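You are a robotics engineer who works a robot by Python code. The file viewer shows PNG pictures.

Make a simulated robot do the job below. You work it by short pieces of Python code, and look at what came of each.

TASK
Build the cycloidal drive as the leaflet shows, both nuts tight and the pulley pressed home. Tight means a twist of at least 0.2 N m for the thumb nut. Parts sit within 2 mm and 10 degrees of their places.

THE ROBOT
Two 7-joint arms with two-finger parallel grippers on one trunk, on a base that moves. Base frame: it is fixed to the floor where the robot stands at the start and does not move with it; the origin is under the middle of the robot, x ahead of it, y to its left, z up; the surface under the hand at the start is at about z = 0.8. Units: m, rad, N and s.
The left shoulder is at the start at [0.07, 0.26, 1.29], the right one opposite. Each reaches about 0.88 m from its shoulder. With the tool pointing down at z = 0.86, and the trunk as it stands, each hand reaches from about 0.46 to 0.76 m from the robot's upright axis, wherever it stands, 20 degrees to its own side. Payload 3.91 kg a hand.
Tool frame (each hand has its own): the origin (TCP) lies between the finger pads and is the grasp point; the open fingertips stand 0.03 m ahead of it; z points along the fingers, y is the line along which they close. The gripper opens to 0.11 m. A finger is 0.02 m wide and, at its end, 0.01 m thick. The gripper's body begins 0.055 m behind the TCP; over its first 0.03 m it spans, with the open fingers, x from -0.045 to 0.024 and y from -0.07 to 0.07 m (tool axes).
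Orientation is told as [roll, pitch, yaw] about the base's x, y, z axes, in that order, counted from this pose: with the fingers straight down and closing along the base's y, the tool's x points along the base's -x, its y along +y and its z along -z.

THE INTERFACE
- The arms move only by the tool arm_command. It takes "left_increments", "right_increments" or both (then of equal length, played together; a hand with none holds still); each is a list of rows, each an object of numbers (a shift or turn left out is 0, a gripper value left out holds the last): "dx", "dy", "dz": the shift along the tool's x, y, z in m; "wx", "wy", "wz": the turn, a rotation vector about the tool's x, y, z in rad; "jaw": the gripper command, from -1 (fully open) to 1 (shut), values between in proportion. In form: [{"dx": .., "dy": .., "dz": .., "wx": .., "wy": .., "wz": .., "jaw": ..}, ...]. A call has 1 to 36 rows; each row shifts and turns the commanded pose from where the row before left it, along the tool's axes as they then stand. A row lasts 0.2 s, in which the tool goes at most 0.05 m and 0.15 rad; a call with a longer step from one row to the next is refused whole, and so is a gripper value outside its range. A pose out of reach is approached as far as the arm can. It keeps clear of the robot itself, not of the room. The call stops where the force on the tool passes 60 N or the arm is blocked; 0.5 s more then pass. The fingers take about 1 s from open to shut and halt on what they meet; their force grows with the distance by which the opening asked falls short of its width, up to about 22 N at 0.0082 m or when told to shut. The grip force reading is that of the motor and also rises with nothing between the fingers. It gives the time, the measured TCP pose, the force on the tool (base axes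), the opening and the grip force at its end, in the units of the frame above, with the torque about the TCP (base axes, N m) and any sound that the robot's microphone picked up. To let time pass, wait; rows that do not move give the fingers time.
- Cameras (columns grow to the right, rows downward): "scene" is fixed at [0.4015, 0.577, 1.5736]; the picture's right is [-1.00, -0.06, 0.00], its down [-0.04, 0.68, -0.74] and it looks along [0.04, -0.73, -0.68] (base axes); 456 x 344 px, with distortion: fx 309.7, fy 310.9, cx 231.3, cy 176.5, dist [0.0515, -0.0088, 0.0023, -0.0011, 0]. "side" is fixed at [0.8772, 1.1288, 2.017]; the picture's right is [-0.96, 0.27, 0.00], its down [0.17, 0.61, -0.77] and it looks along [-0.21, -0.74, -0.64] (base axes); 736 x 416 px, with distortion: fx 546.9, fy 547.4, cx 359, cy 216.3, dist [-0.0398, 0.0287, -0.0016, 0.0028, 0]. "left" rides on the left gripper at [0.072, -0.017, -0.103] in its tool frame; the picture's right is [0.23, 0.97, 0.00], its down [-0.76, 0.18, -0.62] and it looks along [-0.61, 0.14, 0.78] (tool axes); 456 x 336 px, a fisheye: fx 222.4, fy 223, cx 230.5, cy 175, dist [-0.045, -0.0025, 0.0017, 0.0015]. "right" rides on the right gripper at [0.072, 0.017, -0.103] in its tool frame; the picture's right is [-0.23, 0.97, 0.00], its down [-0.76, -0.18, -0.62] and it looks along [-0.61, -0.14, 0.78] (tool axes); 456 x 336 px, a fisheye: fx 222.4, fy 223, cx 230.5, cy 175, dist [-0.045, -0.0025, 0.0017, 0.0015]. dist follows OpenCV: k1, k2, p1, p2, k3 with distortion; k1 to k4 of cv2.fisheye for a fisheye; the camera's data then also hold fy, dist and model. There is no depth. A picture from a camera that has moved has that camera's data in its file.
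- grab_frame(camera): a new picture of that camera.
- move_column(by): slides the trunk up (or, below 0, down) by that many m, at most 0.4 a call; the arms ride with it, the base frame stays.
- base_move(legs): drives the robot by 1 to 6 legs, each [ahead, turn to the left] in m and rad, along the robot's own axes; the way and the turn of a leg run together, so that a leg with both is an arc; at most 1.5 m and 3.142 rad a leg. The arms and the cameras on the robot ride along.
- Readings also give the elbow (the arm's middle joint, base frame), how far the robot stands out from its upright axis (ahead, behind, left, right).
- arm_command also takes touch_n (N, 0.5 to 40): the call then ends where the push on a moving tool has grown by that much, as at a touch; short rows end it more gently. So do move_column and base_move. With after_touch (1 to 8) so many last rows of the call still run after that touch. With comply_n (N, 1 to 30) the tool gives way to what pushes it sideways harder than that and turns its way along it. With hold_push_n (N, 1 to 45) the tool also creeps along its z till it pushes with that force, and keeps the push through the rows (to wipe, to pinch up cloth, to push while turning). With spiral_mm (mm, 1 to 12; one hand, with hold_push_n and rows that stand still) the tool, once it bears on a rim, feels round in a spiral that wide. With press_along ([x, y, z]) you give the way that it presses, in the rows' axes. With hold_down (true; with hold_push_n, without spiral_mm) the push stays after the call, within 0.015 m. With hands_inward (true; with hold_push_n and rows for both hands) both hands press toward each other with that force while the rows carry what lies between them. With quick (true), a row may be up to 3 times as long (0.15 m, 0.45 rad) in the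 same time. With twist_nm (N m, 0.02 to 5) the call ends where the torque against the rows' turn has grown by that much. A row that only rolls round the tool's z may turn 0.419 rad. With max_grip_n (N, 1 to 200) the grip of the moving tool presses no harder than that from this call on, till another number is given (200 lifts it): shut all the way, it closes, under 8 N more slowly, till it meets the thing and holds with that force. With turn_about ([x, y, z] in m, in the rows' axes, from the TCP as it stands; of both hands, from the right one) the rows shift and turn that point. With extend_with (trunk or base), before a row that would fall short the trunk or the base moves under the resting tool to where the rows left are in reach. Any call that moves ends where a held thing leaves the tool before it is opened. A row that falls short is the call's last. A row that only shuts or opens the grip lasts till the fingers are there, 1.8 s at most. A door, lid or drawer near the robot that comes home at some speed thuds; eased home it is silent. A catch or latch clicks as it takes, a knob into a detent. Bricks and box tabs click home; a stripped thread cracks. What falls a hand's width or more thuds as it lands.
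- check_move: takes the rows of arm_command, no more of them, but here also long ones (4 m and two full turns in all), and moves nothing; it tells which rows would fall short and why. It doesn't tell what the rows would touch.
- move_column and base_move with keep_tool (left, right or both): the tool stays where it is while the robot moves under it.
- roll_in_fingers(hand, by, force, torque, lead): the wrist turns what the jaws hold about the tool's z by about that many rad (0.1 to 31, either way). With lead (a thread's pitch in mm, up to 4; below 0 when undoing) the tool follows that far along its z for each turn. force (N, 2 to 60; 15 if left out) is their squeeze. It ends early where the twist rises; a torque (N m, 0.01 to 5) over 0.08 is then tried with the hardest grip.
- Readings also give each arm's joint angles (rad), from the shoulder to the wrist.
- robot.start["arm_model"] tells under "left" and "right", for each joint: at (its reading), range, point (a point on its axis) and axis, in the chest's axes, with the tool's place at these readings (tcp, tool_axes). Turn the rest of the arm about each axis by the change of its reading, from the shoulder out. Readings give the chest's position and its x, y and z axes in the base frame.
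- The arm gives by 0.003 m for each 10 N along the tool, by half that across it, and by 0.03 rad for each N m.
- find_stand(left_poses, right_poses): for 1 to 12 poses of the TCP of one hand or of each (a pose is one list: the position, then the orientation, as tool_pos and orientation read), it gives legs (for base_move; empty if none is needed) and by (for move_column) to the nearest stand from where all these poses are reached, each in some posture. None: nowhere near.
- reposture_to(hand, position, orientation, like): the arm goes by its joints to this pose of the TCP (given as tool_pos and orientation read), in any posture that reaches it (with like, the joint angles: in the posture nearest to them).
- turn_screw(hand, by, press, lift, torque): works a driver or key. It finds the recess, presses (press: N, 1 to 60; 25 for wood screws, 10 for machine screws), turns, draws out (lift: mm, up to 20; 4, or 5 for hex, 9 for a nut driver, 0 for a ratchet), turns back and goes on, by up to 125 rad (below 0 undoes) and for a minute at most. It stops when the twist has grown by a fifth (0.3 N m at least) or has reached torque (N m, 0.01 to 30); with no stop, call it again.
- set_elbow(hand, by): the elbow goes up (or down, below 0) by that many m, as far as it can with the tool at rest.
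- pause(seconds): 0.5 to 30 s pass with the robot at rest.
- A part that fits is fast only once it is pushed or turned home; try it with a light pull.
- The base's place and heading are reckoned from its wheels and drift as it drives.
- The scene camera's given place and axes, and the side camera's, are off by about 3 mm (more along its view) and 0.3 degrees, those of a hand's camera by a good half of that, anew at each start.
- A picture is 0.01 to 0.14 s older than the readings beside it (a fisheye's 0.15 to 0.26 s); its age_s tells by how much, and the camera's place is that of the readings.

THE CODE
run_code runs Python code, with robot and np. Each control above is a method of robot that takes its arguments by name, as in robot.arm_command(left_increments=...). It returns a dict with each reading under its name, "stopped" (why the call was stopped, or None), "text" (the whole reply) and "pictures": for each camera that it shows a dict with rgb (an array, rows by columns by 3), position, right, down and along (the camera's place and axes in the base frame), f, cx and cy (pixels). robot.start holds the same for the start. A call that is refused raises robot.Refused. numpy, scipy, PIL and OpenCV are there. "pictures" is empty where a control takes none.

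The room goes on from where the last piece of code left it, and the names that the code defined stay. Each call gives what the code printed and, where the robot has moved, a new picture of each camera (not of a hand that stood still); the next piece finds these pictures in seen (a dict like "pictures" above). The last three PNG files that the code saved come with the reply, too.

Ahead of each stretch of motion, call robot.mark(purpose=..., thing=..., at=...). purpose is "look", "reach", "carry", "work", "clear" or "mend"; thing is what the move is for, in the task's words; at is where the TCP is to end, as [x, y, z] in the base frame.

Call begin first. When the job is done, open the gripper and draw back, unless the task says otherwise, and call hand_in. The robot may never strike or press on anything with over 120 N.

Request:
begin()

```text
The code runs in /workdir/runs/start0.
time_s: 0.0
left_tool_pos: [0.382, -0.0599, 1.1517]
left_orientation: [-0.001, -0.001, -0.001]
left_ft_force: [0.2, -0.3, 0.0]
left_torque: [-0.01, -0.03, 0.01]
left_width: 0.1101
left_finger_force: 0.0
left_joint angles: [2.236, -0.161, -1.873, 1.873, -0.97, 0.504, -2.623]
left_elbow: [0.3649, 0.1699, 1.5124]
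right_tool_pos: [0.3622, -0.4463, 1.1111]
right_orientation: [0.001, -0.002, 0.0]
right_ft_force: [-0.3, 0.6, 0.3]
right_torque: [-0.02, -0.02, -0.01]
right_width: 0.1102
right_finger_force: 0.0
right_joint angles: [-0.424, 2.122, 0.319, 2.288, -1.115, 0.267, 2.555]
right_elbow: [0.1811, -0.5768, 1.4628]
trunk travel left (down, up): [-0.8, 0.14]
robot x, y, heading: [-0.0009, 0.0022, -0.002]
stands out: [0.442, 0.284, 0.325, 0.661]
chest position: [-0.0008, -0.0007, 1.2889]
chest axes: [[1.0, 0.0, -0.0001], [0.0, 1.0, 0.0003], [0.0001, -0.0003, 1.0]]
at 0 s; pictures: scene, right, left, side
```

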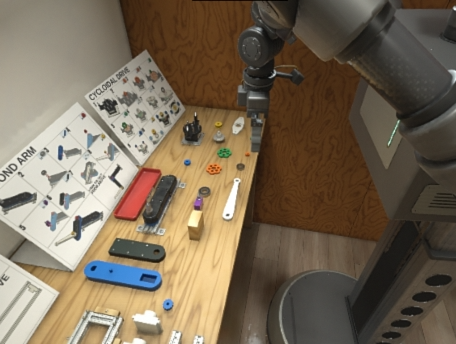

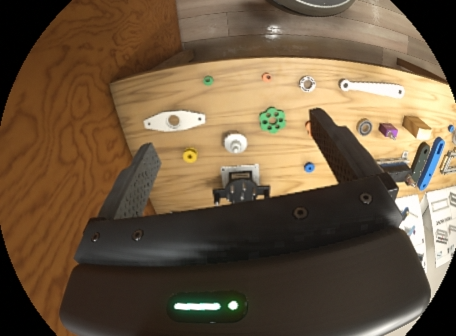

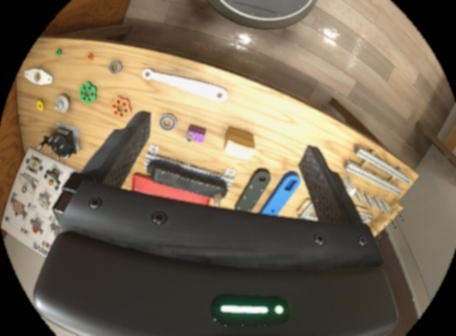

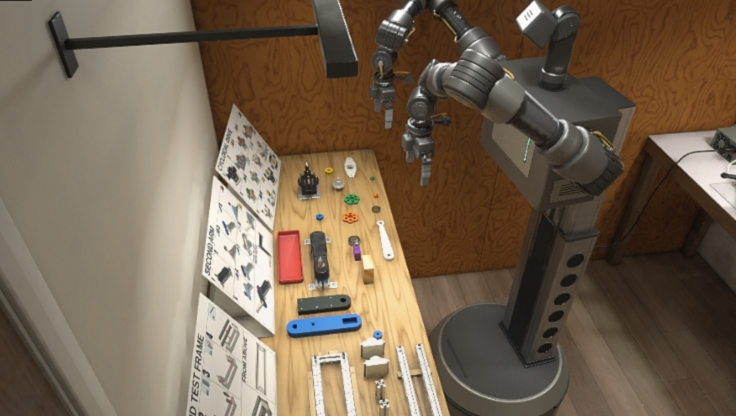

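```python
import cv2, os
from PIL import Image
print(os.getcwd())
print(robot.start.keys())
P=robot.start['pictures']
for k,v in P.items():
    print(k,{a:(b if a!='rgb' else b.shape) for a,b in v.items()})
def up(img,box,s,name):
    x0,y0,x1,y1=box
    c=img[y0:y1,x0:x1]
    c=cv2.resize(c,None,fx=s,fy=s,interpolation=cv2.INTER_CUBIC)
    Image.fromarray(c).save(name)
up(P['scene']['rgb'],(70,40,280,230),5,'a.png')
up(P['side']['rgb'],(190,90,410,300),5,'b.png')
up(P['right']['rgb'],(100,50,420,230),4,'c.png')
print(robot.start['arm_model'])
```

```text
/workdir/runs/start0
dict_keys(['stopped', 'text', 'time_s', 'left_tool_pos', 'left_orientation', 'left_ft_force', 'left_torque', 'left_width', 'left_finger_force', 'left_joint angles', 'left_elbow', 'right_tool_pos', 'right_orientation', 'right_ft_force', 'right_torque', 'right_width', 'right_finger_force', 'right_joint angles', 'right_elbow', 'trunk travel left (down, up)', 'robot x, y, heading', 'stands out', 'chest position', 'chest axes', 'pictures', 'arm_model'])
scene {'position': array([0.4015, 0.577 , 1.5736]), 'right': array([-0.9983, -0.0576,  0.    ]), 'down': array([-0.039 ,  0.6759, -0.736 ]), 'along': array([ 0.0424, -0.7347, -0.677 ]), 'f': 309.7, 'cx': 231.3, 'cy': 176.5, 'fy': 310.9, 'dist': array([ 0.0515, -0.0088,  0.0023, -0.0011,  0.    ]), 'model': 'radial', 'age_s': 0.019, 'rgb': (344, 456, 3)}
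right {'position': array([ 0.2894, -0.4301,  1.2146]), 'right': array([ 2.266e-01,  9.740e-01, -2.000e-04]), 'down': array([ 0.7613, -0.1769,  0.6238]), 'along': array([ 0.6076, -0.1415, -0.7816]), 'f': 222.4, 'cx': 230.5, 'cy': 175.0, 'fy': 223.0, 'dist': array([-0.045 , -0.0025,  0.0017,  0.0015]), 'model': 'fisheye', 'age_s': 0.215, 'rgb': (336, 456, 3)}
left {'position': array([ 0.3099, -0.0776,  1.2547]), 'right': array([-0.2281,  0.9736,  0.001 ]), 'down': array([0.7613, 0.1777, 0.6237]), 'along': array([ 0.607 ,  0.1431, -0.7817]), 'f': 222.4, 'cx': 230.5, 'cy': 175.0, 'fy': 223.0, 'dist': array([-0.045 , -0.0025,  0.0017,  0.0015]), 'model': 'fisheye', 'age_s': 0.173, 'rgb': (336, 456, 3)}
side {'position': array([0.8772, 1.1288, 2.017 ]), 'right': array([-0.9635,  0.2679,  0.    ]), 'down': array([ 0.1704,  0.6129, -0.7716]), 'along': array([-0.2067, -0.7434, -0.6361]), 'f': 546.9, 'cx': 359.0, 'cy': 216.3, 'fy': 547.4, 'dist': array([-0.0398,  0.0287, -0.0016,  0.0028,  0.    ]), 'model': 'radial', 'age_s': 0.045, 'rgb': (416, 736, 3)}
{'left': {'at': [2.23507, -0.16092, -1.87204, 1.87309, -0.97128, 0.50475, -2.62306], 'range': [[-1.15192, 2.96706], [-0.40143, 2.56563], [-2.56563, 2.56563], [0.03491, 2.51327], [-1.46608, 1.46608], [-2.00713, 2.00713], [-3.00197, 3.00197]], 'point': [[0.0698, 0.1881, 0.0], [0.0698, 0.2605, 0.0], [0.158, 0.2423, 0.0691], [0.3658, 0.1707, 0.2202], [0.3495, -0.0406, 0.1205], [0.3821, -0.0591, 0.0527], [0.3821, -0.0591, -0.0023]], 'axis': [[0.0, -1.0, 0.0003], [-0.6167, 0.0002, 0.7872], [-0.7771, 0.1601, -0.6087], [0.6263, 0.2926, -0.7225], [-0.7604, 0.4335, -0.4836], [0.4952, 0.8688, 0.0001], [-0.0001, -0.0001, 1.0]], 'slides': [False, False, False, False, False, False, False], 'tcp': [0.3821, -0.0591, -0.1373], 'tool_axes': [[-1.0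, -0.0005, -0.0001], [-0.0005, 1.0, 0.0001], [0.0001, 0.0001, -1.0]]}, 'right': {'at': [-0.42359, 2.12267, 0.32009, 2.28795, -1.11527, 0.26738, 2.55603], 'range': [[-1.15192, 2.96706], [-0.40143, 2.56563], [-2.56563, 2.56563], [0.03491, 2.51327], [-1.46608, 1.46608], [-2.00713, 2.00713], [-3.00197, 3.00197]], 'point': [[0.0698, -0.1875, 0.0001], [0.0698, -0.2598, 0.0001], [0.0943, -0.3565, 0.0544], [0.1816, -0.5769, 0.1766], [0.3443, -0.4347, 0.0863], [0.3613, -0.446, 0.0115], [0.3614, -0.446, -0.0435]], 'axis': [[0.0, -1.0, 0.0003], [-0.9117, 0.0001, 0.411], [0.2154, -0.8514, 0.4781], [0.0454, 0.4978, 0.8661], [0.8035, -0.5333, 0.2644], [0.553, 0.8332, 0.0001], [0.0003, 0.0, -1.0]], 'slides': [False, False, False, False, False, False, False], 'tcp': [0.3614, -0.4461, -0.1785], 'tool_axes': [[-1.0, 0.0003, -0.0003], [0.0003, 1.0, 0.0], [0.0003, 0.0, -1.0]]}}
at 0 s; pictures: a.png, b.png, c.png
```

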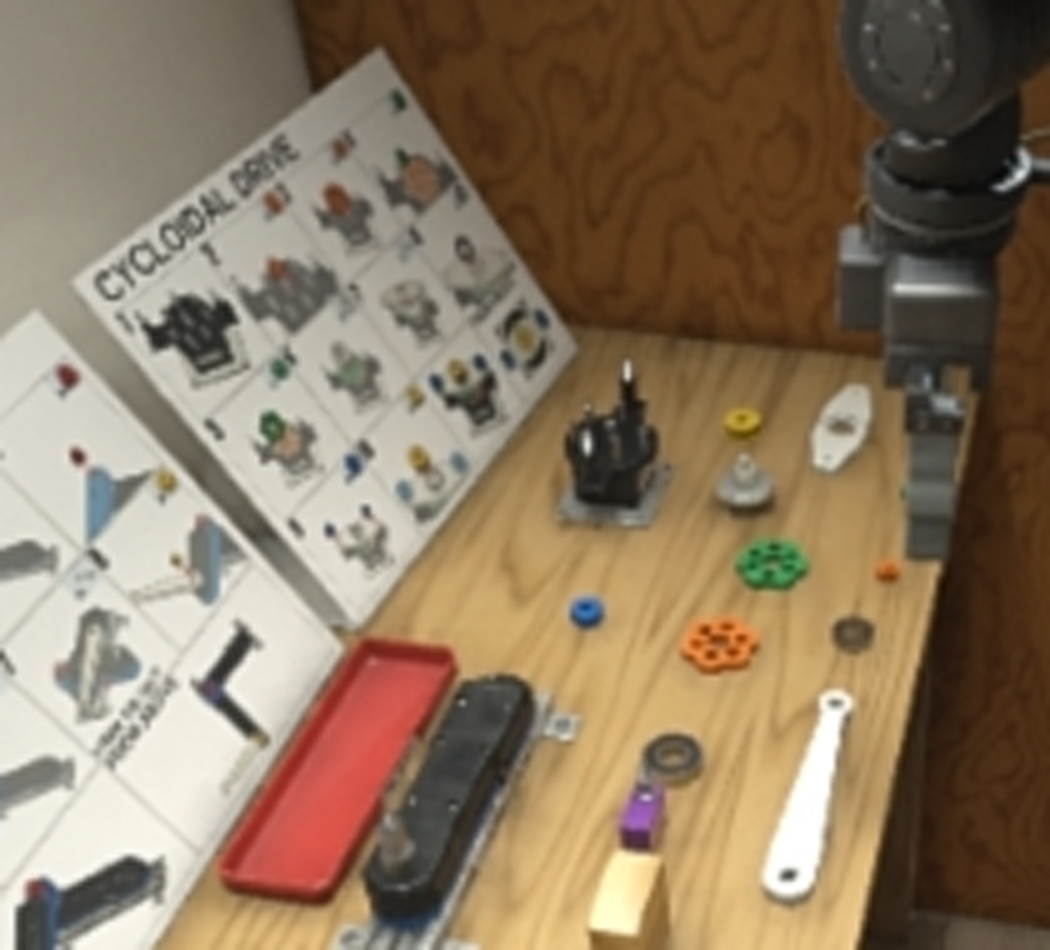

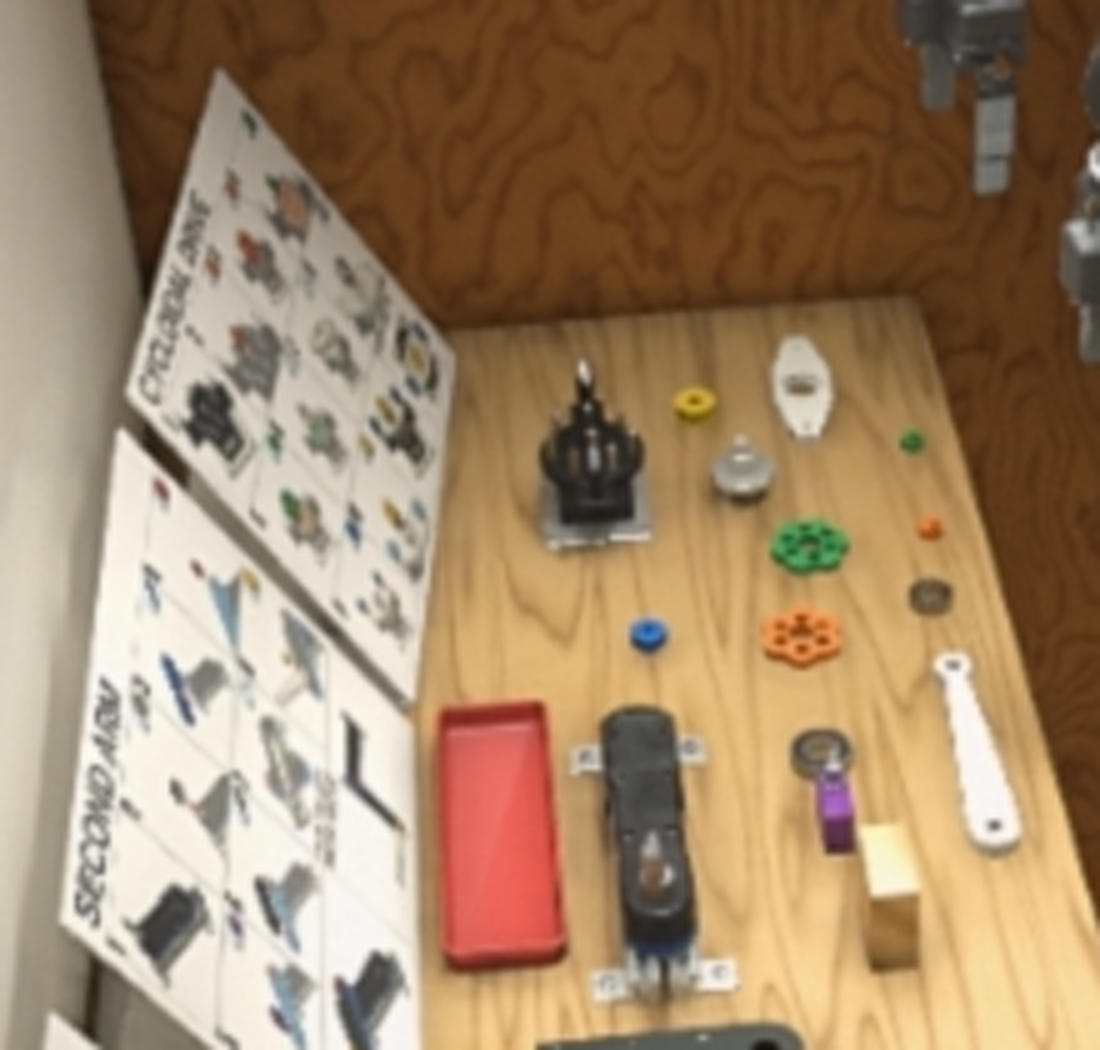

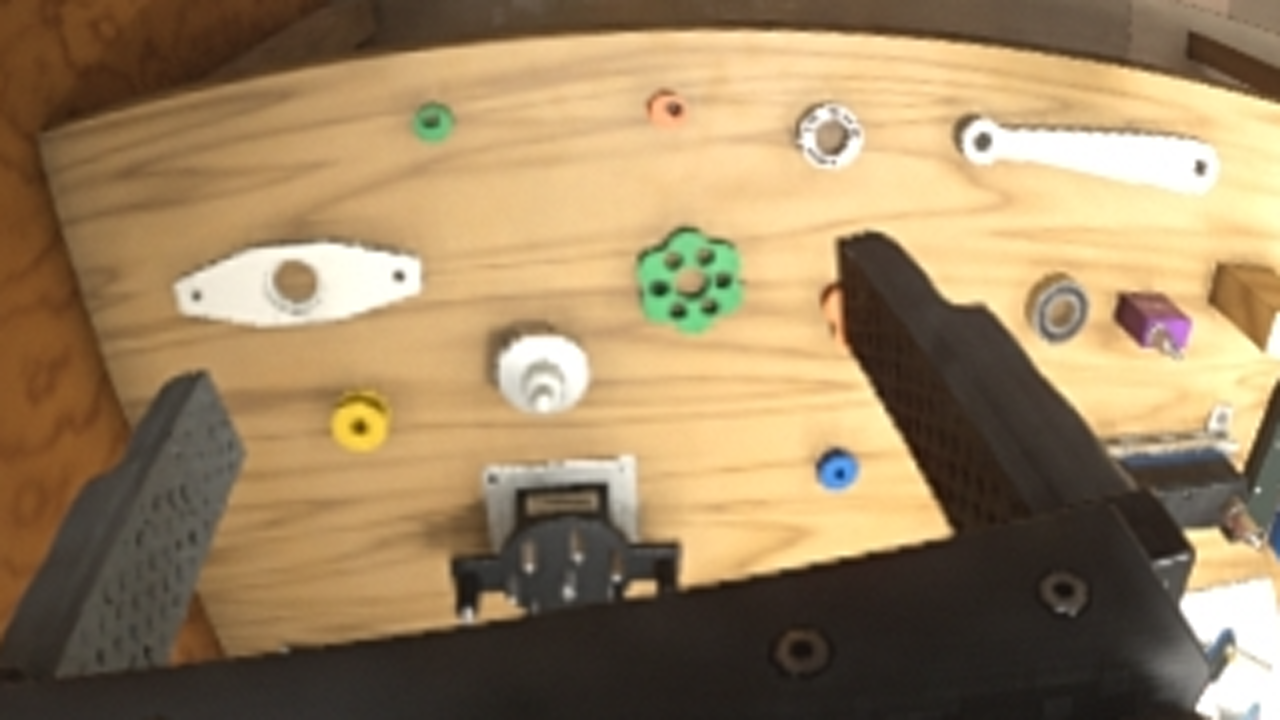

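```python
from scipy.spatial.transform import Rotation as Rot
from scipy.optimize import least_squares
np.set_printoptions(precision=4,suppress=True,linewidth=160)
def camR(c): return np.array([c['right'],c['down'],c['along']],float)
def K(c): return np.array([[c['f'],0,c['cx']],[0,c['fy'],c['cy']],[0,0,1.]])
def proj(c,X):
    X=np.atleast_2d(np.array(X,float))
    Xc=(X-np.array(c['position']))@camR(c).T
    d=np.array(c['dist'],float)
    if c['model']=='fisheye':
        r=np.hypot(Xc[:,0],Xc[:,1])+1e-12
        th=np.arctan2(r,Xc[:,2])
        td=th*(1+d[0]*th**2+d[1]*th**4+d[2]*th**6+d[3]*th**8)
        x=Xc[:,0]/r*td; y=Xc[:,1]/r*td
    else:
        a=Xc[:,0]/Xc[:,2]; b=Xc[:,1]/Xc[:,2]; r2=a*a+b*b
        k=1+d[0]*r2+d[1]*r2**2+d[4]*r2**3
        x=a*k+2*d[2]*a*b+d[3]*(r2+2*a*a); y=b*k+d[2]*(r2+2*b*b)+2*d[3]*a*b
    return np.stack([c['f']*x+c['cx'],c['fy']*y+c['cy']],1)
def ray(c,uv):
    uv=np.atleast_2d(np.array(uv,float))
    d=np.array(c['dist'],float)
    x=(uv[:,0]-c['cx'])/c['f']; y=(uv[:,1]-c['cy'])/c['fy']
    if c['model']=='fisheye':
        td=np.hypot(x,y)+1e-12; th=td.copy()
        for _ in range(20):
            th=td/(1+d[0]*th**2+d[1]*th**4+d[2]*th**6+d[3]*th**8)
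        v=np.stack([x/td*np.sin(th),y/td*np.sin(th),np.cos(th)],1)
    else:
        p=cv2.undistortPoints(uv.reshape(-1,1,2),K(c),d).reshape(-1,2)
        v=np.c_[p,np.ones(len(p))]; v/=np.linalg.norm(v,axis=1)[:,None]
    return v@camR(c)
def onz(c,uv,z):
    r=ray(c,uv); p=np.array(c['position'])
    return p+r*((z-p[2])/r[:,2])[:,None]
def tri(obs):
    A=np.zeros((3,3));b=np.zeros(3)
    for c,uv in obs:
        r=ray(c,uv)[0]; M=np.eye(3)-np.outer(r,r); A+=M; b+=M@np.array(c['position'])
    X=np.linalg.solve(A,b)
    return X,[np.round(proj(c,X)[0]-np.array(uv),2) for c,uv in obs]
def fa(x,y): return (70+(x+.5)/5-.5,40+(y+.5)/5-.5)
def fb(x,y): return (190+(x+.5)/5-.5,90+(y+.5)/5-.5)
def fc(x,y): return (100+(x+.5)/4-.5,50+(y+.5)/4-.5)
S,D,Rr,L=P['scene'],P['side'],P['right'],P['left']
for n,a,b in [('TL',(73,283),(127,398)),('TR',(381,47),(220,68)),('BR',(578,350),(456,356)),('BL',(352,628),(412,706))]:
    print(n,tri([(S,fa(*a)),(D,fb(*b))]))
for n,a,b,c in [('yellow',(742,418),(694,400),(360,427)),('green disc',(771,561),(809,541),(690,283)),('blue',(586,606),(648,630),(838,471)),('orange cam',(887,569),(930,526),(667,109)),('bearing',(852,631),(930,594),(829,135)),('bearing2',(672,753),(821,748),(1058,309)),('bridge',(841,425),(802,384),(295,282)),('carrier',(743,458),(741,438),(543,400))]:
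    print(n,tri([(S,fa(*a)),(D,fb(*b)),(Rr,fc(*c))]))
```

```text
TL (array([ 0.9322, -0.3182,  1.0716]), [array([-0.2 ,  1.31]), array([ 0.02, -1.41])])
TR (array([ 0.8362, -0.7229,  1.0753]), [array([-0.31,  0.92]), array([ 0.23, -1.09])])
BR (array([ 0.6915, -0.6891,  0.8176]), [array([-0.17,  0.36]), array([ 0.12, -0.47])])
BL (array([ 0.7887, -0.2746,  0.8239]), [array([-0.08,  0.8 ]), array([-0.1 , -0.89])])
yellow (array([ 0.5259, -0.5753,  0.8216]), [array([0.11, 0.68]), array([-0.12, -0.72]), array([0.12, 0.28])])
green disc (array([ 0.4855, -0.3898,  0.8124]), [array([0.41, 0.31]), array([-0.53, -0.34]), array([ 0.33, -0.01])])
blue (array([ 0.6199, -0.3176,  0.8171]), [array([0.68, 0.83]), array([-0.53, -0.6 ]), array([0.18, 0.67])])
orange cam (array([ 0.3943, -0.3866,  0.8104]), [array([0.15, 0.43]), array([-0.33, -0.49]), array([ 0.21, -0.12])])
bearing (array([ 0.4184, -0.3098,  0.8109]), [array([0.35, 0.39]), array([-0.57, -0.41]), array([ 0.29, -0.15])])
bearing2 (array([ 0.536 , -0.1718,  0.8121]), [array([0.92, 0.57]), array([-0.78, -0.32]), array([0.28, 0.53])])
bridge (array([ 0.4385, -0.5822,  0.8146]), [array([0.24, 0.42]), array([-0.17, -0.44]), array([0.19, 0.37])])
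carrier (array([ 0.5139, -0.4724,  0.8521]), [array([0.41, 0.38]), array([-0.29, -0.3 ]), array([0.21, 0.48])])
at 0 s; pictures: none, as the robot has not moved
```

```python
def grab(cam,n=1):
    ims=[]
    for i in range(n):
        r=robot.grab_frame(camera=cam); c=r['pictures'][cam]; ims.append(c['rgb'].astype(np.float32))
    c=dict(c); c['rgb']=np.clip(np.mean(ims,0),0,255).astype(np.uint8); c['f32']=np.mean(ims,0)
    return c
def plane(c,O,U,V,W,H,interp=cv2.INTER_CUBIC):
    # pixel (i,j) -> O+U*i+V*j
    i,j=np.meshgrid(np.arange(W),np.arange(H))
    X=np.array(O)[None]+i.reshape(-1,1)*np.array(U)[None]+j.reshape(-1,1)*np.array(V)[None]
    uv=proj(c,X).astype(np.float32).reshape(H,W,2)
    src=c.get('f32',c['rgb'])
    return np.clip(cv2.remap(src,uv[...,0],uv[...,1],interp),0,255).astype(np.uint8)
S=grab('scene',6); D=grab('side',6); R0=grab('right',6)
TL=np.array([0.9322,-0.3182,1.0716]);TR=np.array([0.8362,-0.7229,1.0753]);BL=np.array([0.7887,-0.2746,0.8239])
Image.fromarray(plane(S,TL,(TR-TL)/1200,(BL-TL)/850,1200,850)).save('a.png')
Image.fromarray(plane(R0,(0.75,-0.10,0.812),(0,-0.0005,0),(-0.0005,0,0),1300,900)).save('b.png')
Image.fromarray(plane(D,(0.75,-0.10,0.812),(0,-0.0005,0),(-0.0005,0,0),1300,900)).save('c.png')
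```

```text
at 0 s; pictures: a.png, b.png, c.png
```

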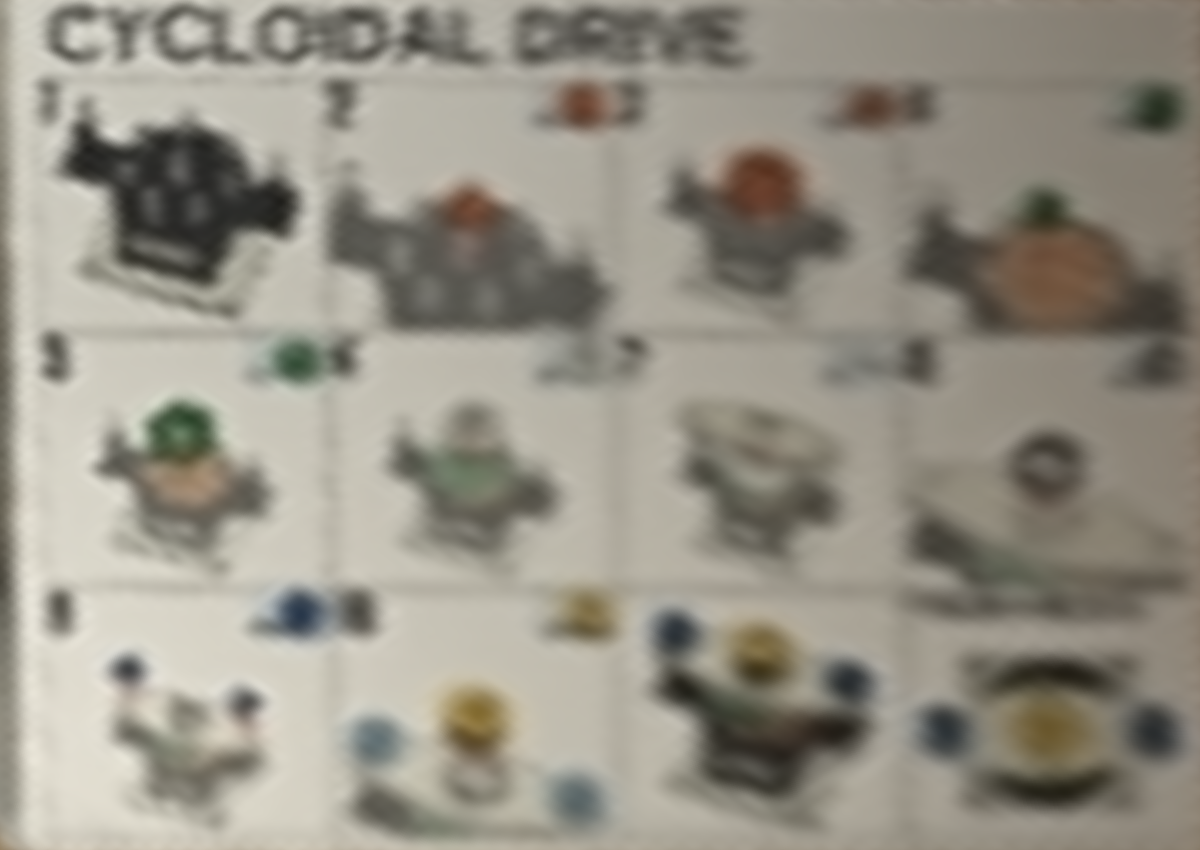

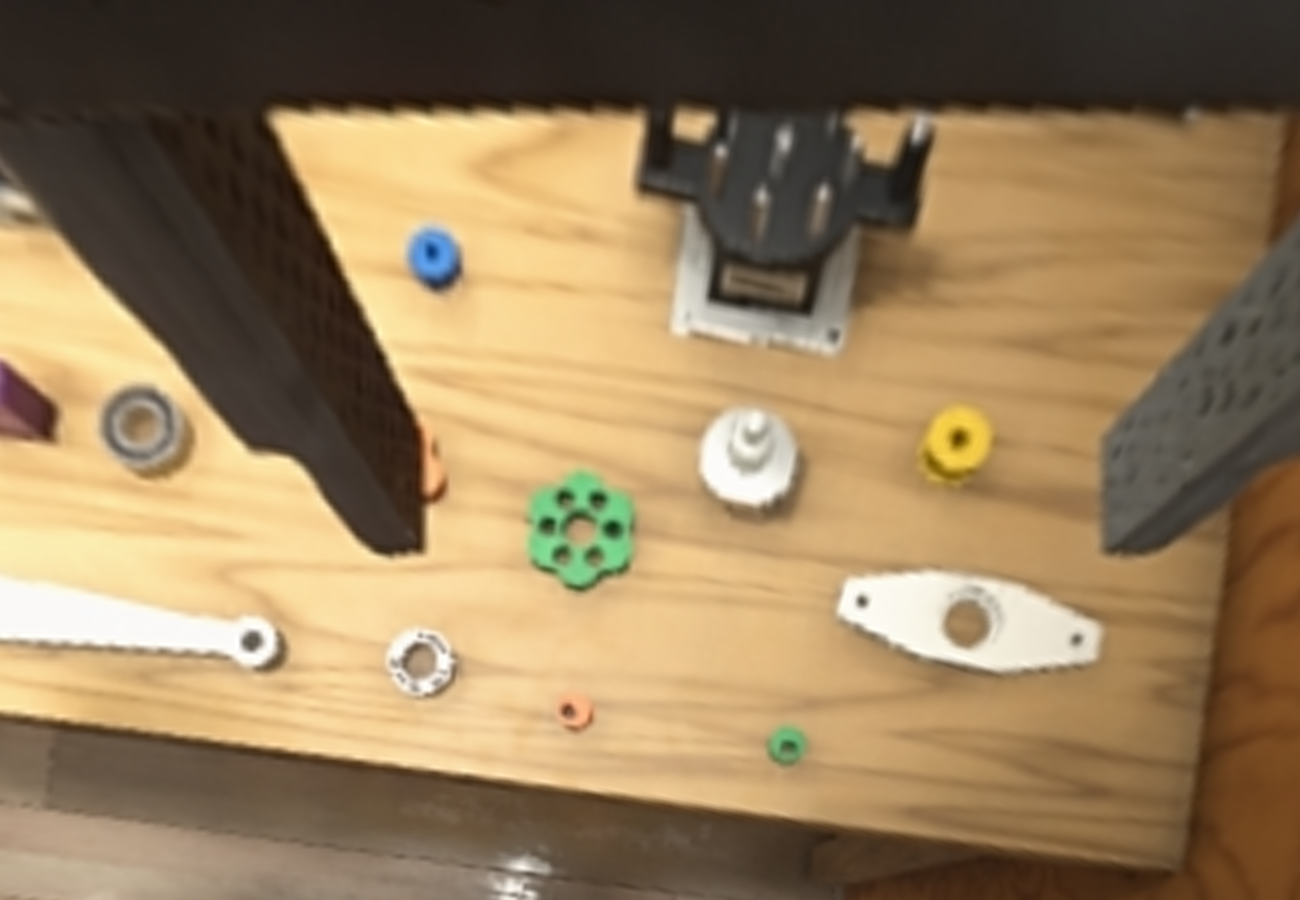

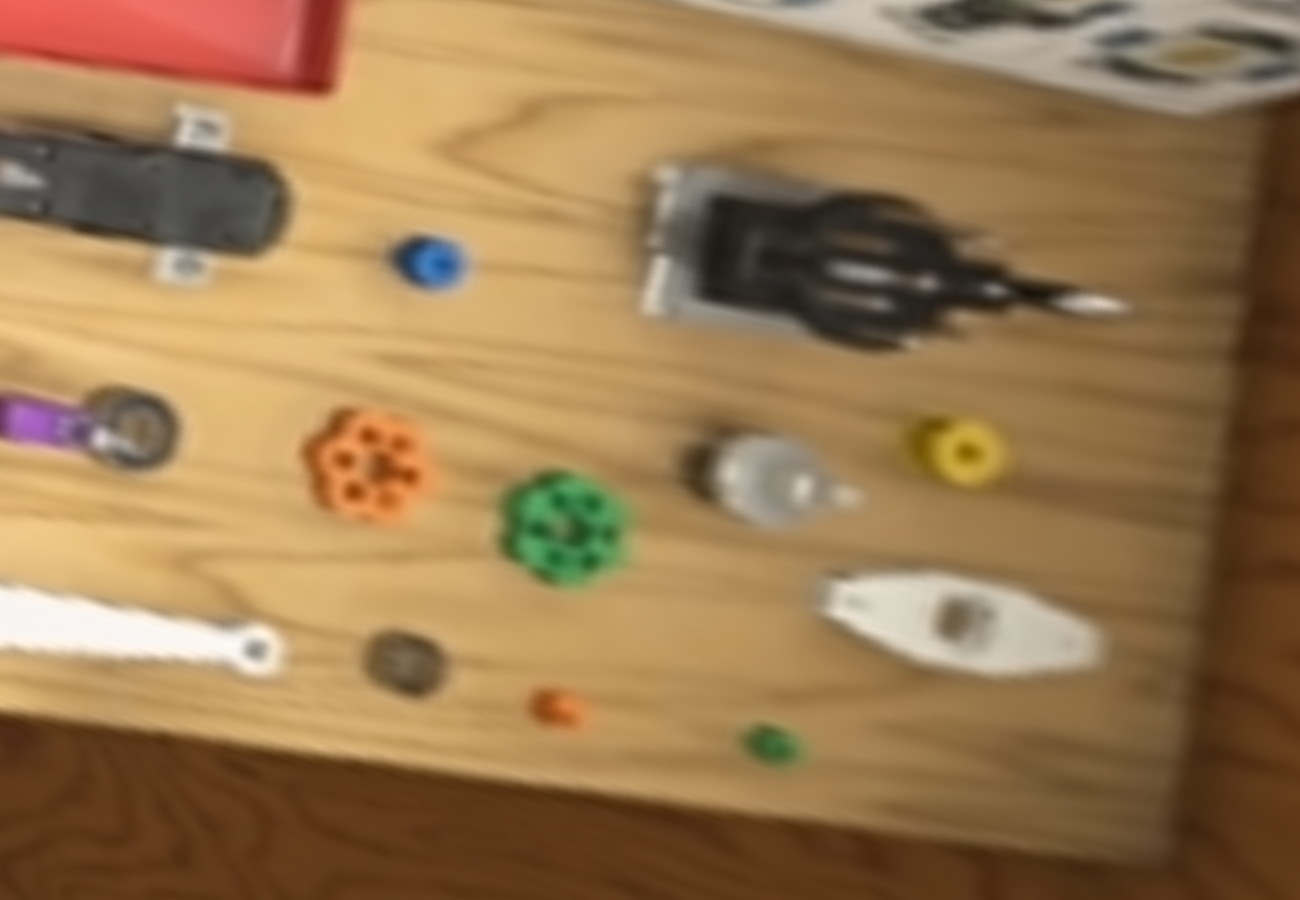

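```python
L0=grab('left',6)
up(S['rgb'],(0,170,270,344),5,'a.png')
up(D['rgb'],(170,230,470,416),4,'b.png')
up(L0['rgb'],(0,20,456,260),3,'c.png')
print(tri([(S,(168,303)),(D,(378,334))]))
```

```text
(array([0.5758, 0.2318, 0.8251]), [array([0.29, 1.07]), array([-0.54, -0.76])])
at 0 s; pictures: a.png, b.png, c.png
```

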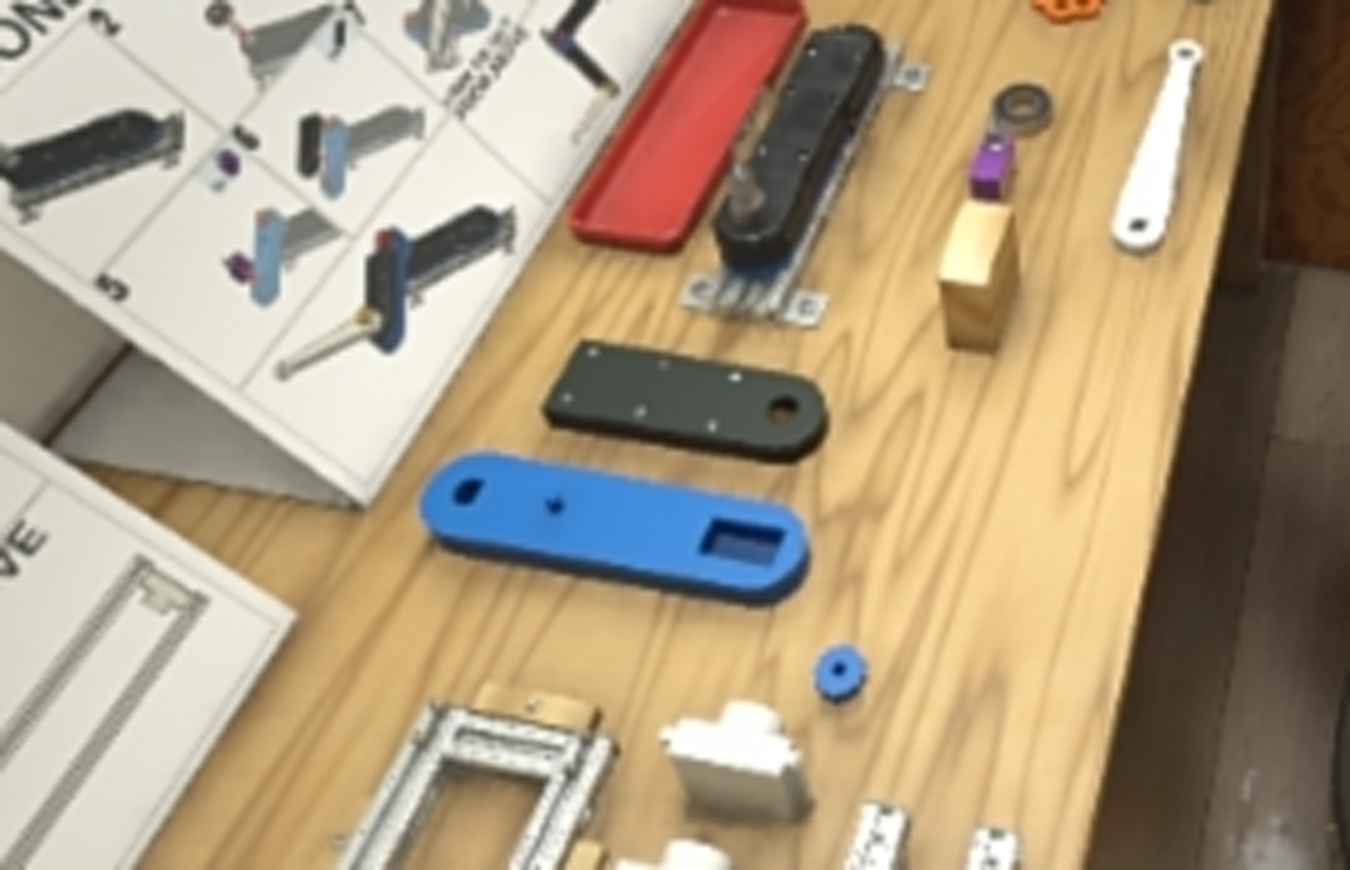

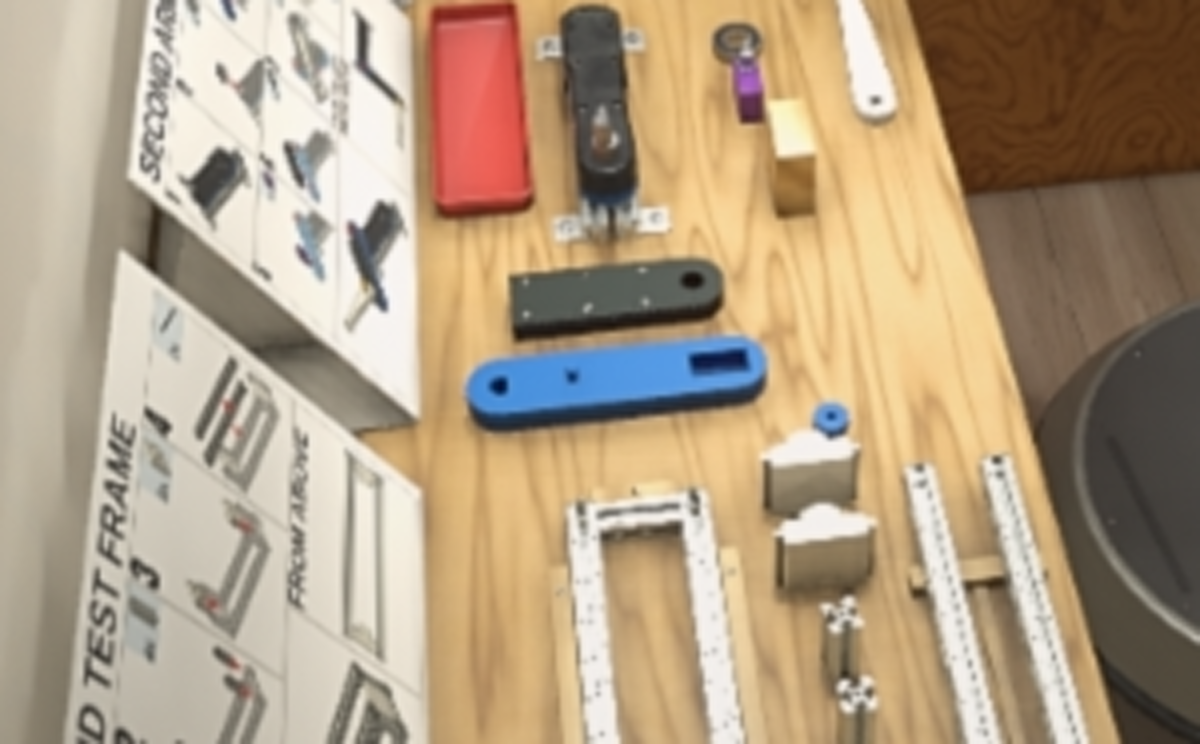

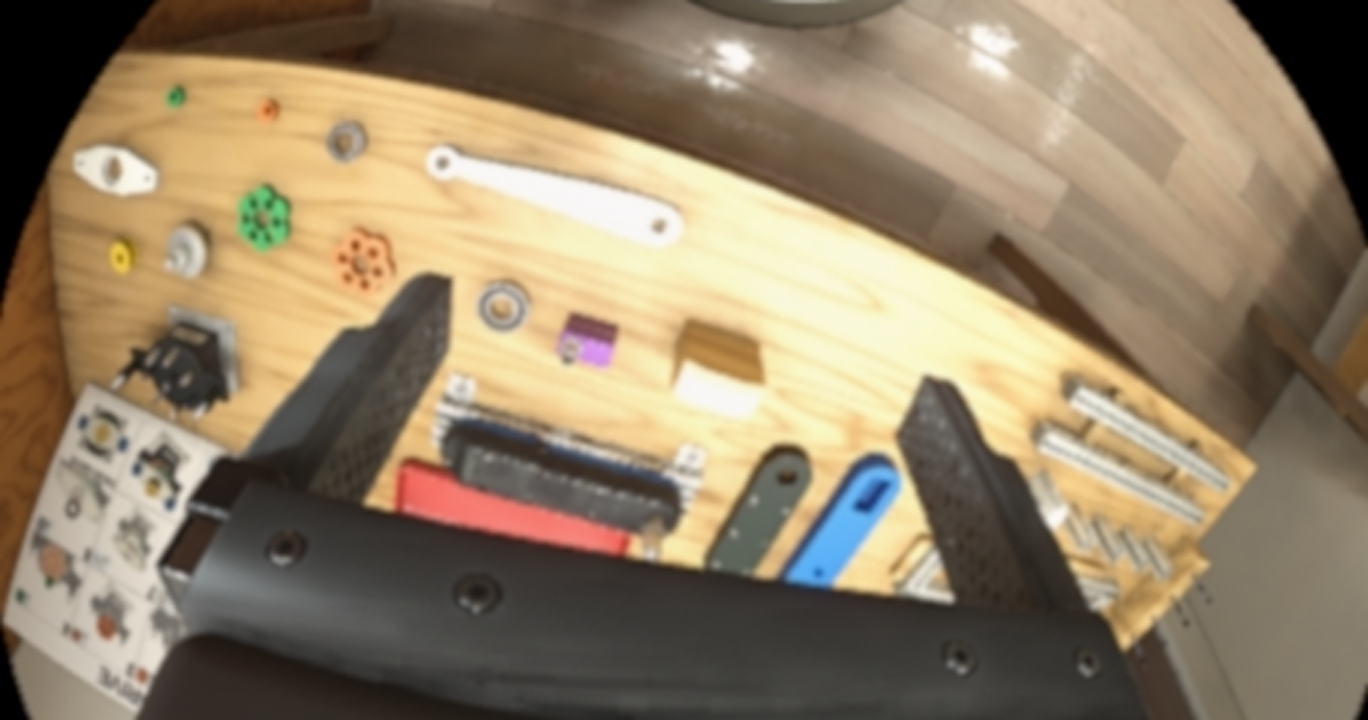

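```python
RT0=np.diag([-1.,1.,-1.])
def R_of(rpy): return Rot.from_euler('xyz',rpy).as_matrix()@RT0
def rpy_of(R): return Rot.from_matrix(R@RT0.T).as_euler('xyz')
def Rdown(yaw_deg,pitch_deg=0,roll_deg=0): return R_of(np.radians([roll_deg,pitch_deg,yaw_deg]))
ST={'r':robot.start}
def upd(r):
    if 'right_tool_pos' in r: ST['r']=r
    return r
def pose(h='right'):
    r=ST['r']; return np.array(r[h+'_tool_pos'],float),R_of(r[h+'_orientation'])
def show(r,h='right'):
    print('t',r['time_s'],'stopped',r['stopped'],'pos',np.array(r[h+'_tool_pos']),'ori(deg)',np.round(np.degrees(r[h+'_orientation']),2),'F',r[h+'_ft_force'],'T',r[h+'_torque'],'w',r[h+'_width'],'grip',r[h+'_finger_force'])
def jaw_of(w): return float(np.clip(1-2*w/0.11,-1,1))
def rows_from(p0,R0_,poses,jaws=None):
    rows=[];p,R=p0,R0_
    for k,(q,Q) in enumerate(poses):
        d=R.T@(q-p); w=Rot.from_matrix(R.T@Q).as_rotvec()
        row=dict(dx=float(d[0]),dy=float(d[1]),dz=float(d[2]),wx=float(w[0]),wy=float(w[1]),wz=float(w[2]))
        if jaws is not None and jaws[k] is not None: row['jaw']=float(jaws[k])
        rows.append(row); p,R=q,Q
    return rows
from scipy.interpolate import PchipInterpolator
def path(p0,R0_,wps,v=0.035,wv=0.12,nmin=2):
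    # smooth path through waypoints [(p,R),...], eased at both ends
    ps=[p0]+[np.array(w[0],float) for w in wps]; Rs=[R0_]+[w[1] for w in wps]
    rv=[np.zeros(3)]
    for R in Rs[1:]:
        a=Rot.from_matrix(R@R0_.T).as_rotvec(); n=np.linalg.norm(a)
        if n>1e-6:
            b=a*(1-2*np.pi/n)
            if np.linalg.norm(b-rv[-1])<np.linalg.norm(a-rv[-1]): a=b
        rv.append(a)
    s=[0]
    for i in range(1,len(ps)):
        s.append(s[-1]+max(np.linalg.norm(ps[i]-ps[i-1])/v,np.linalg.norm(rv[i]-rv[i-1])/wv,1e-3))
    f=PchipInterpolator(s,np.c_[np.array(ps),np.array(rv)])
    n=max(nmin,int(np.ceil(s[-1]))+2)
    while True:
        wgt=np.ones(n)
        if n>=4: wgt[0]=wgt[-1]=0.35; wgt[1]=min(wgt[1],0.8); wgt[-2]=0.7
        t=np.cumsum(wgt)/wgt.sum()*s[-1]
        y=f(t); out=[(a[:3],Rot.from_rotvec(a[3:]).as_matrix()@R0_) for a in y]
        rows=rows_from(p0,R0_,out)
        if max(np.linalg.norm([r['dx'],r['dy'],r['dz']]) for r in rows)<0.0495 and max(np.linalg.norm([r['wx'],r['wy'],r['wz']]) for r in rows)<0.148: return out
        n+=1
def plan(wps,h='right',jaw=None,jaw_from=0,start=None,**kw):
    p0,R0_=pose(h) if start is None else start
    out=path(p0,R0_,wps,**kw)
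    jaws=None
    if jaw is not None:
        jaws=[None]*len(out); jaws[min(jaw_from,len(out)-1)]=jaw
    return rows_from(p0,R0_,out,jaws)
def check(rows,h='right'):
    r=robot.check_move(**{h+'_increments':rows}); print(r['text']); return r
# nominal hand-camera mounts from the start data
MOUNT={}
for h in ('right','left'):
    p,R=pose(h); c=P[h]
    MOUNT[h]=(R.T@(np.array(c['position'])-p),camR(c)@R)
    print(h,MOUNT[h])
def cam_at(p,R,h='right'):
    t,M=MOUNT[h]; c={k:P[h][k] for k in ('f','fy','cx','cy','dist','model')}
    A=M@R.T; c.update(position=p+R@t,right=A[0],down=A[1],along=A[2]); return c
mask=np.full((336,456),255,np.uint8)
cv2.fillPoly(mask,[np.array([(0,336),(60,300),(76,258),(88,220),(100,215),(120,172),(152,141),(162,162),(142,217),(338,183),(310,135),(309,108),(322,107),(360,135),(380,172),(398,185),(405,225),(440,300),(456,336)])],0)
def leaf_view(p,R):
    c=cam_at(p,R); c['rgb']=np.dstack([mask]*3)
    m=plane(c,TL,(TR-TL)/420,(BL-TL)/297,420,297,cv2.INTER_NEAREST)
    im=plane(S,TL,(TR-TL)/420,(BL-TL)/297,420,297)
    return (im*(0.25+0.75*m/255)).astype(np.uint8)
ims=[]
for cp,yaw,pit in [((0.585,-0.45,1.07),-13,-41),((0.55,-0.44,1.08),-13,-42),((0.62,-0.46,1.06),-13,-45),((0.58,-0.45,1.09),-5,-40)]:
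    R=Rdown(yaw,pit); p=np.array(cp)-R@MOUNT['right'][0]
    print(p,R[:,2]); ims.append(leaf_view(p,R)); check(plan([(p,R)]))
Image.fromarray(np.vstack([np.hstack(ims[:2]),np.hstack(ims[2:])])).save('a.png')
```

```text
right (array([ 0.0726,  0.0163, -0.1036]), array([[-0.2266,  0.974 ,  0.0016],
       [-0.7625, -0.1763, -0.6225],
       [-0.606 , -0.1423,  0.7827]]))
left (array([ 0.072 , -0.0179, -0.1031]), array([[ 0.2291,  0.9734, -0.0022],
       [-0.7617,  0.1778, -0.6231],
       [-0.6061,  0.1445,  0.7822]]))
[ 0.701  -0.4935  1.0394] [ 0.6392 -0.1476 -0.7547]
every row is in reach
[ 0.6665 -0.4836  1.0516] [ 0.652  -0.1505 -0.7431]
every row is in reach
[ 0.7377 -0.5039  1.0381] [ 0.689  -0.1591 -0.7071]
right hand would fall short: row 14 (row 14: joint 1, 2 at its end (1 is at the shoulder); short by 0.008 m and 0.017 rad; another posture of the arm reaches the last pose; with extend_with the robot looks for a place from which the rows are in reach)
[ 0.7003 -0.4769  1.0573] [ 0.6403 -0.056  -0.766 ]
every row is in reach
at 0 s; pictures: scene, side, a.png
```

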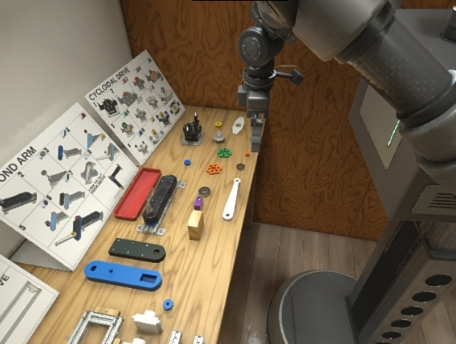

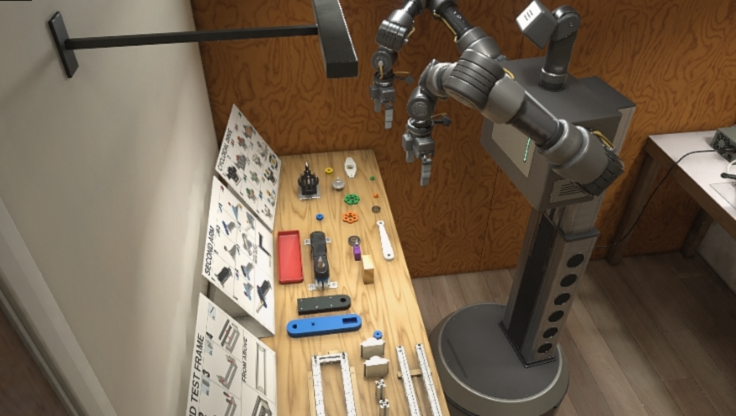

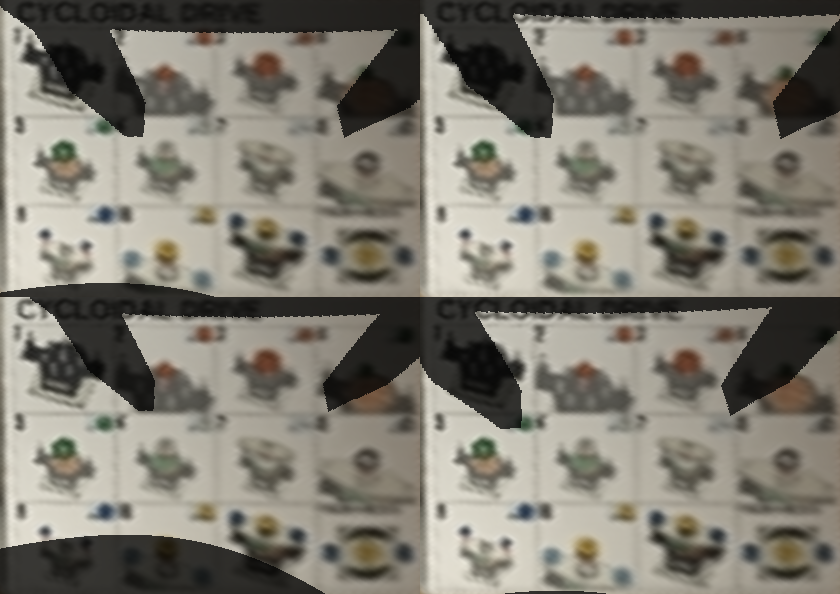

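```python
R=Rdown(-17,-42); p=np.array((0.555,-0.445,1.082))-R@MOUNT['right'][0]
Image.fromarray(leaf_view(p,R)).save('b.png')
rows=plan([(p,R)]); check(rows)
robot.mark(purpose='look',thing='leaflet',at=p.tolist())
r=upd(robot.arm_command(right_increments=rows)); show(r); print(p)
VIEWS={'start':R0}
A1=grab('right',8); VIEWS['leaf']=A1
Image.fromarray(plane(A1,TL-0.02*(TR-TL)-0.02*(BL-TL),(TR-TL)/1400,(BL-TL)/990,1460,1040)).save('a.png')
```

```text
every row is in reach
t 2.9 stopped None pos [ 0.6664 -0.4956  1.0536] ori(deg) [ -0.34 -42.06 -16.56] F [0.2, 0.2, -0.2] T [-0.02, -0.01, 0.02] w 0.1102 grip 0.1
[ 0.6681 -0.4966  1.0536]
at 3 s; pictures: scene, right, side, b.png, a.png
```

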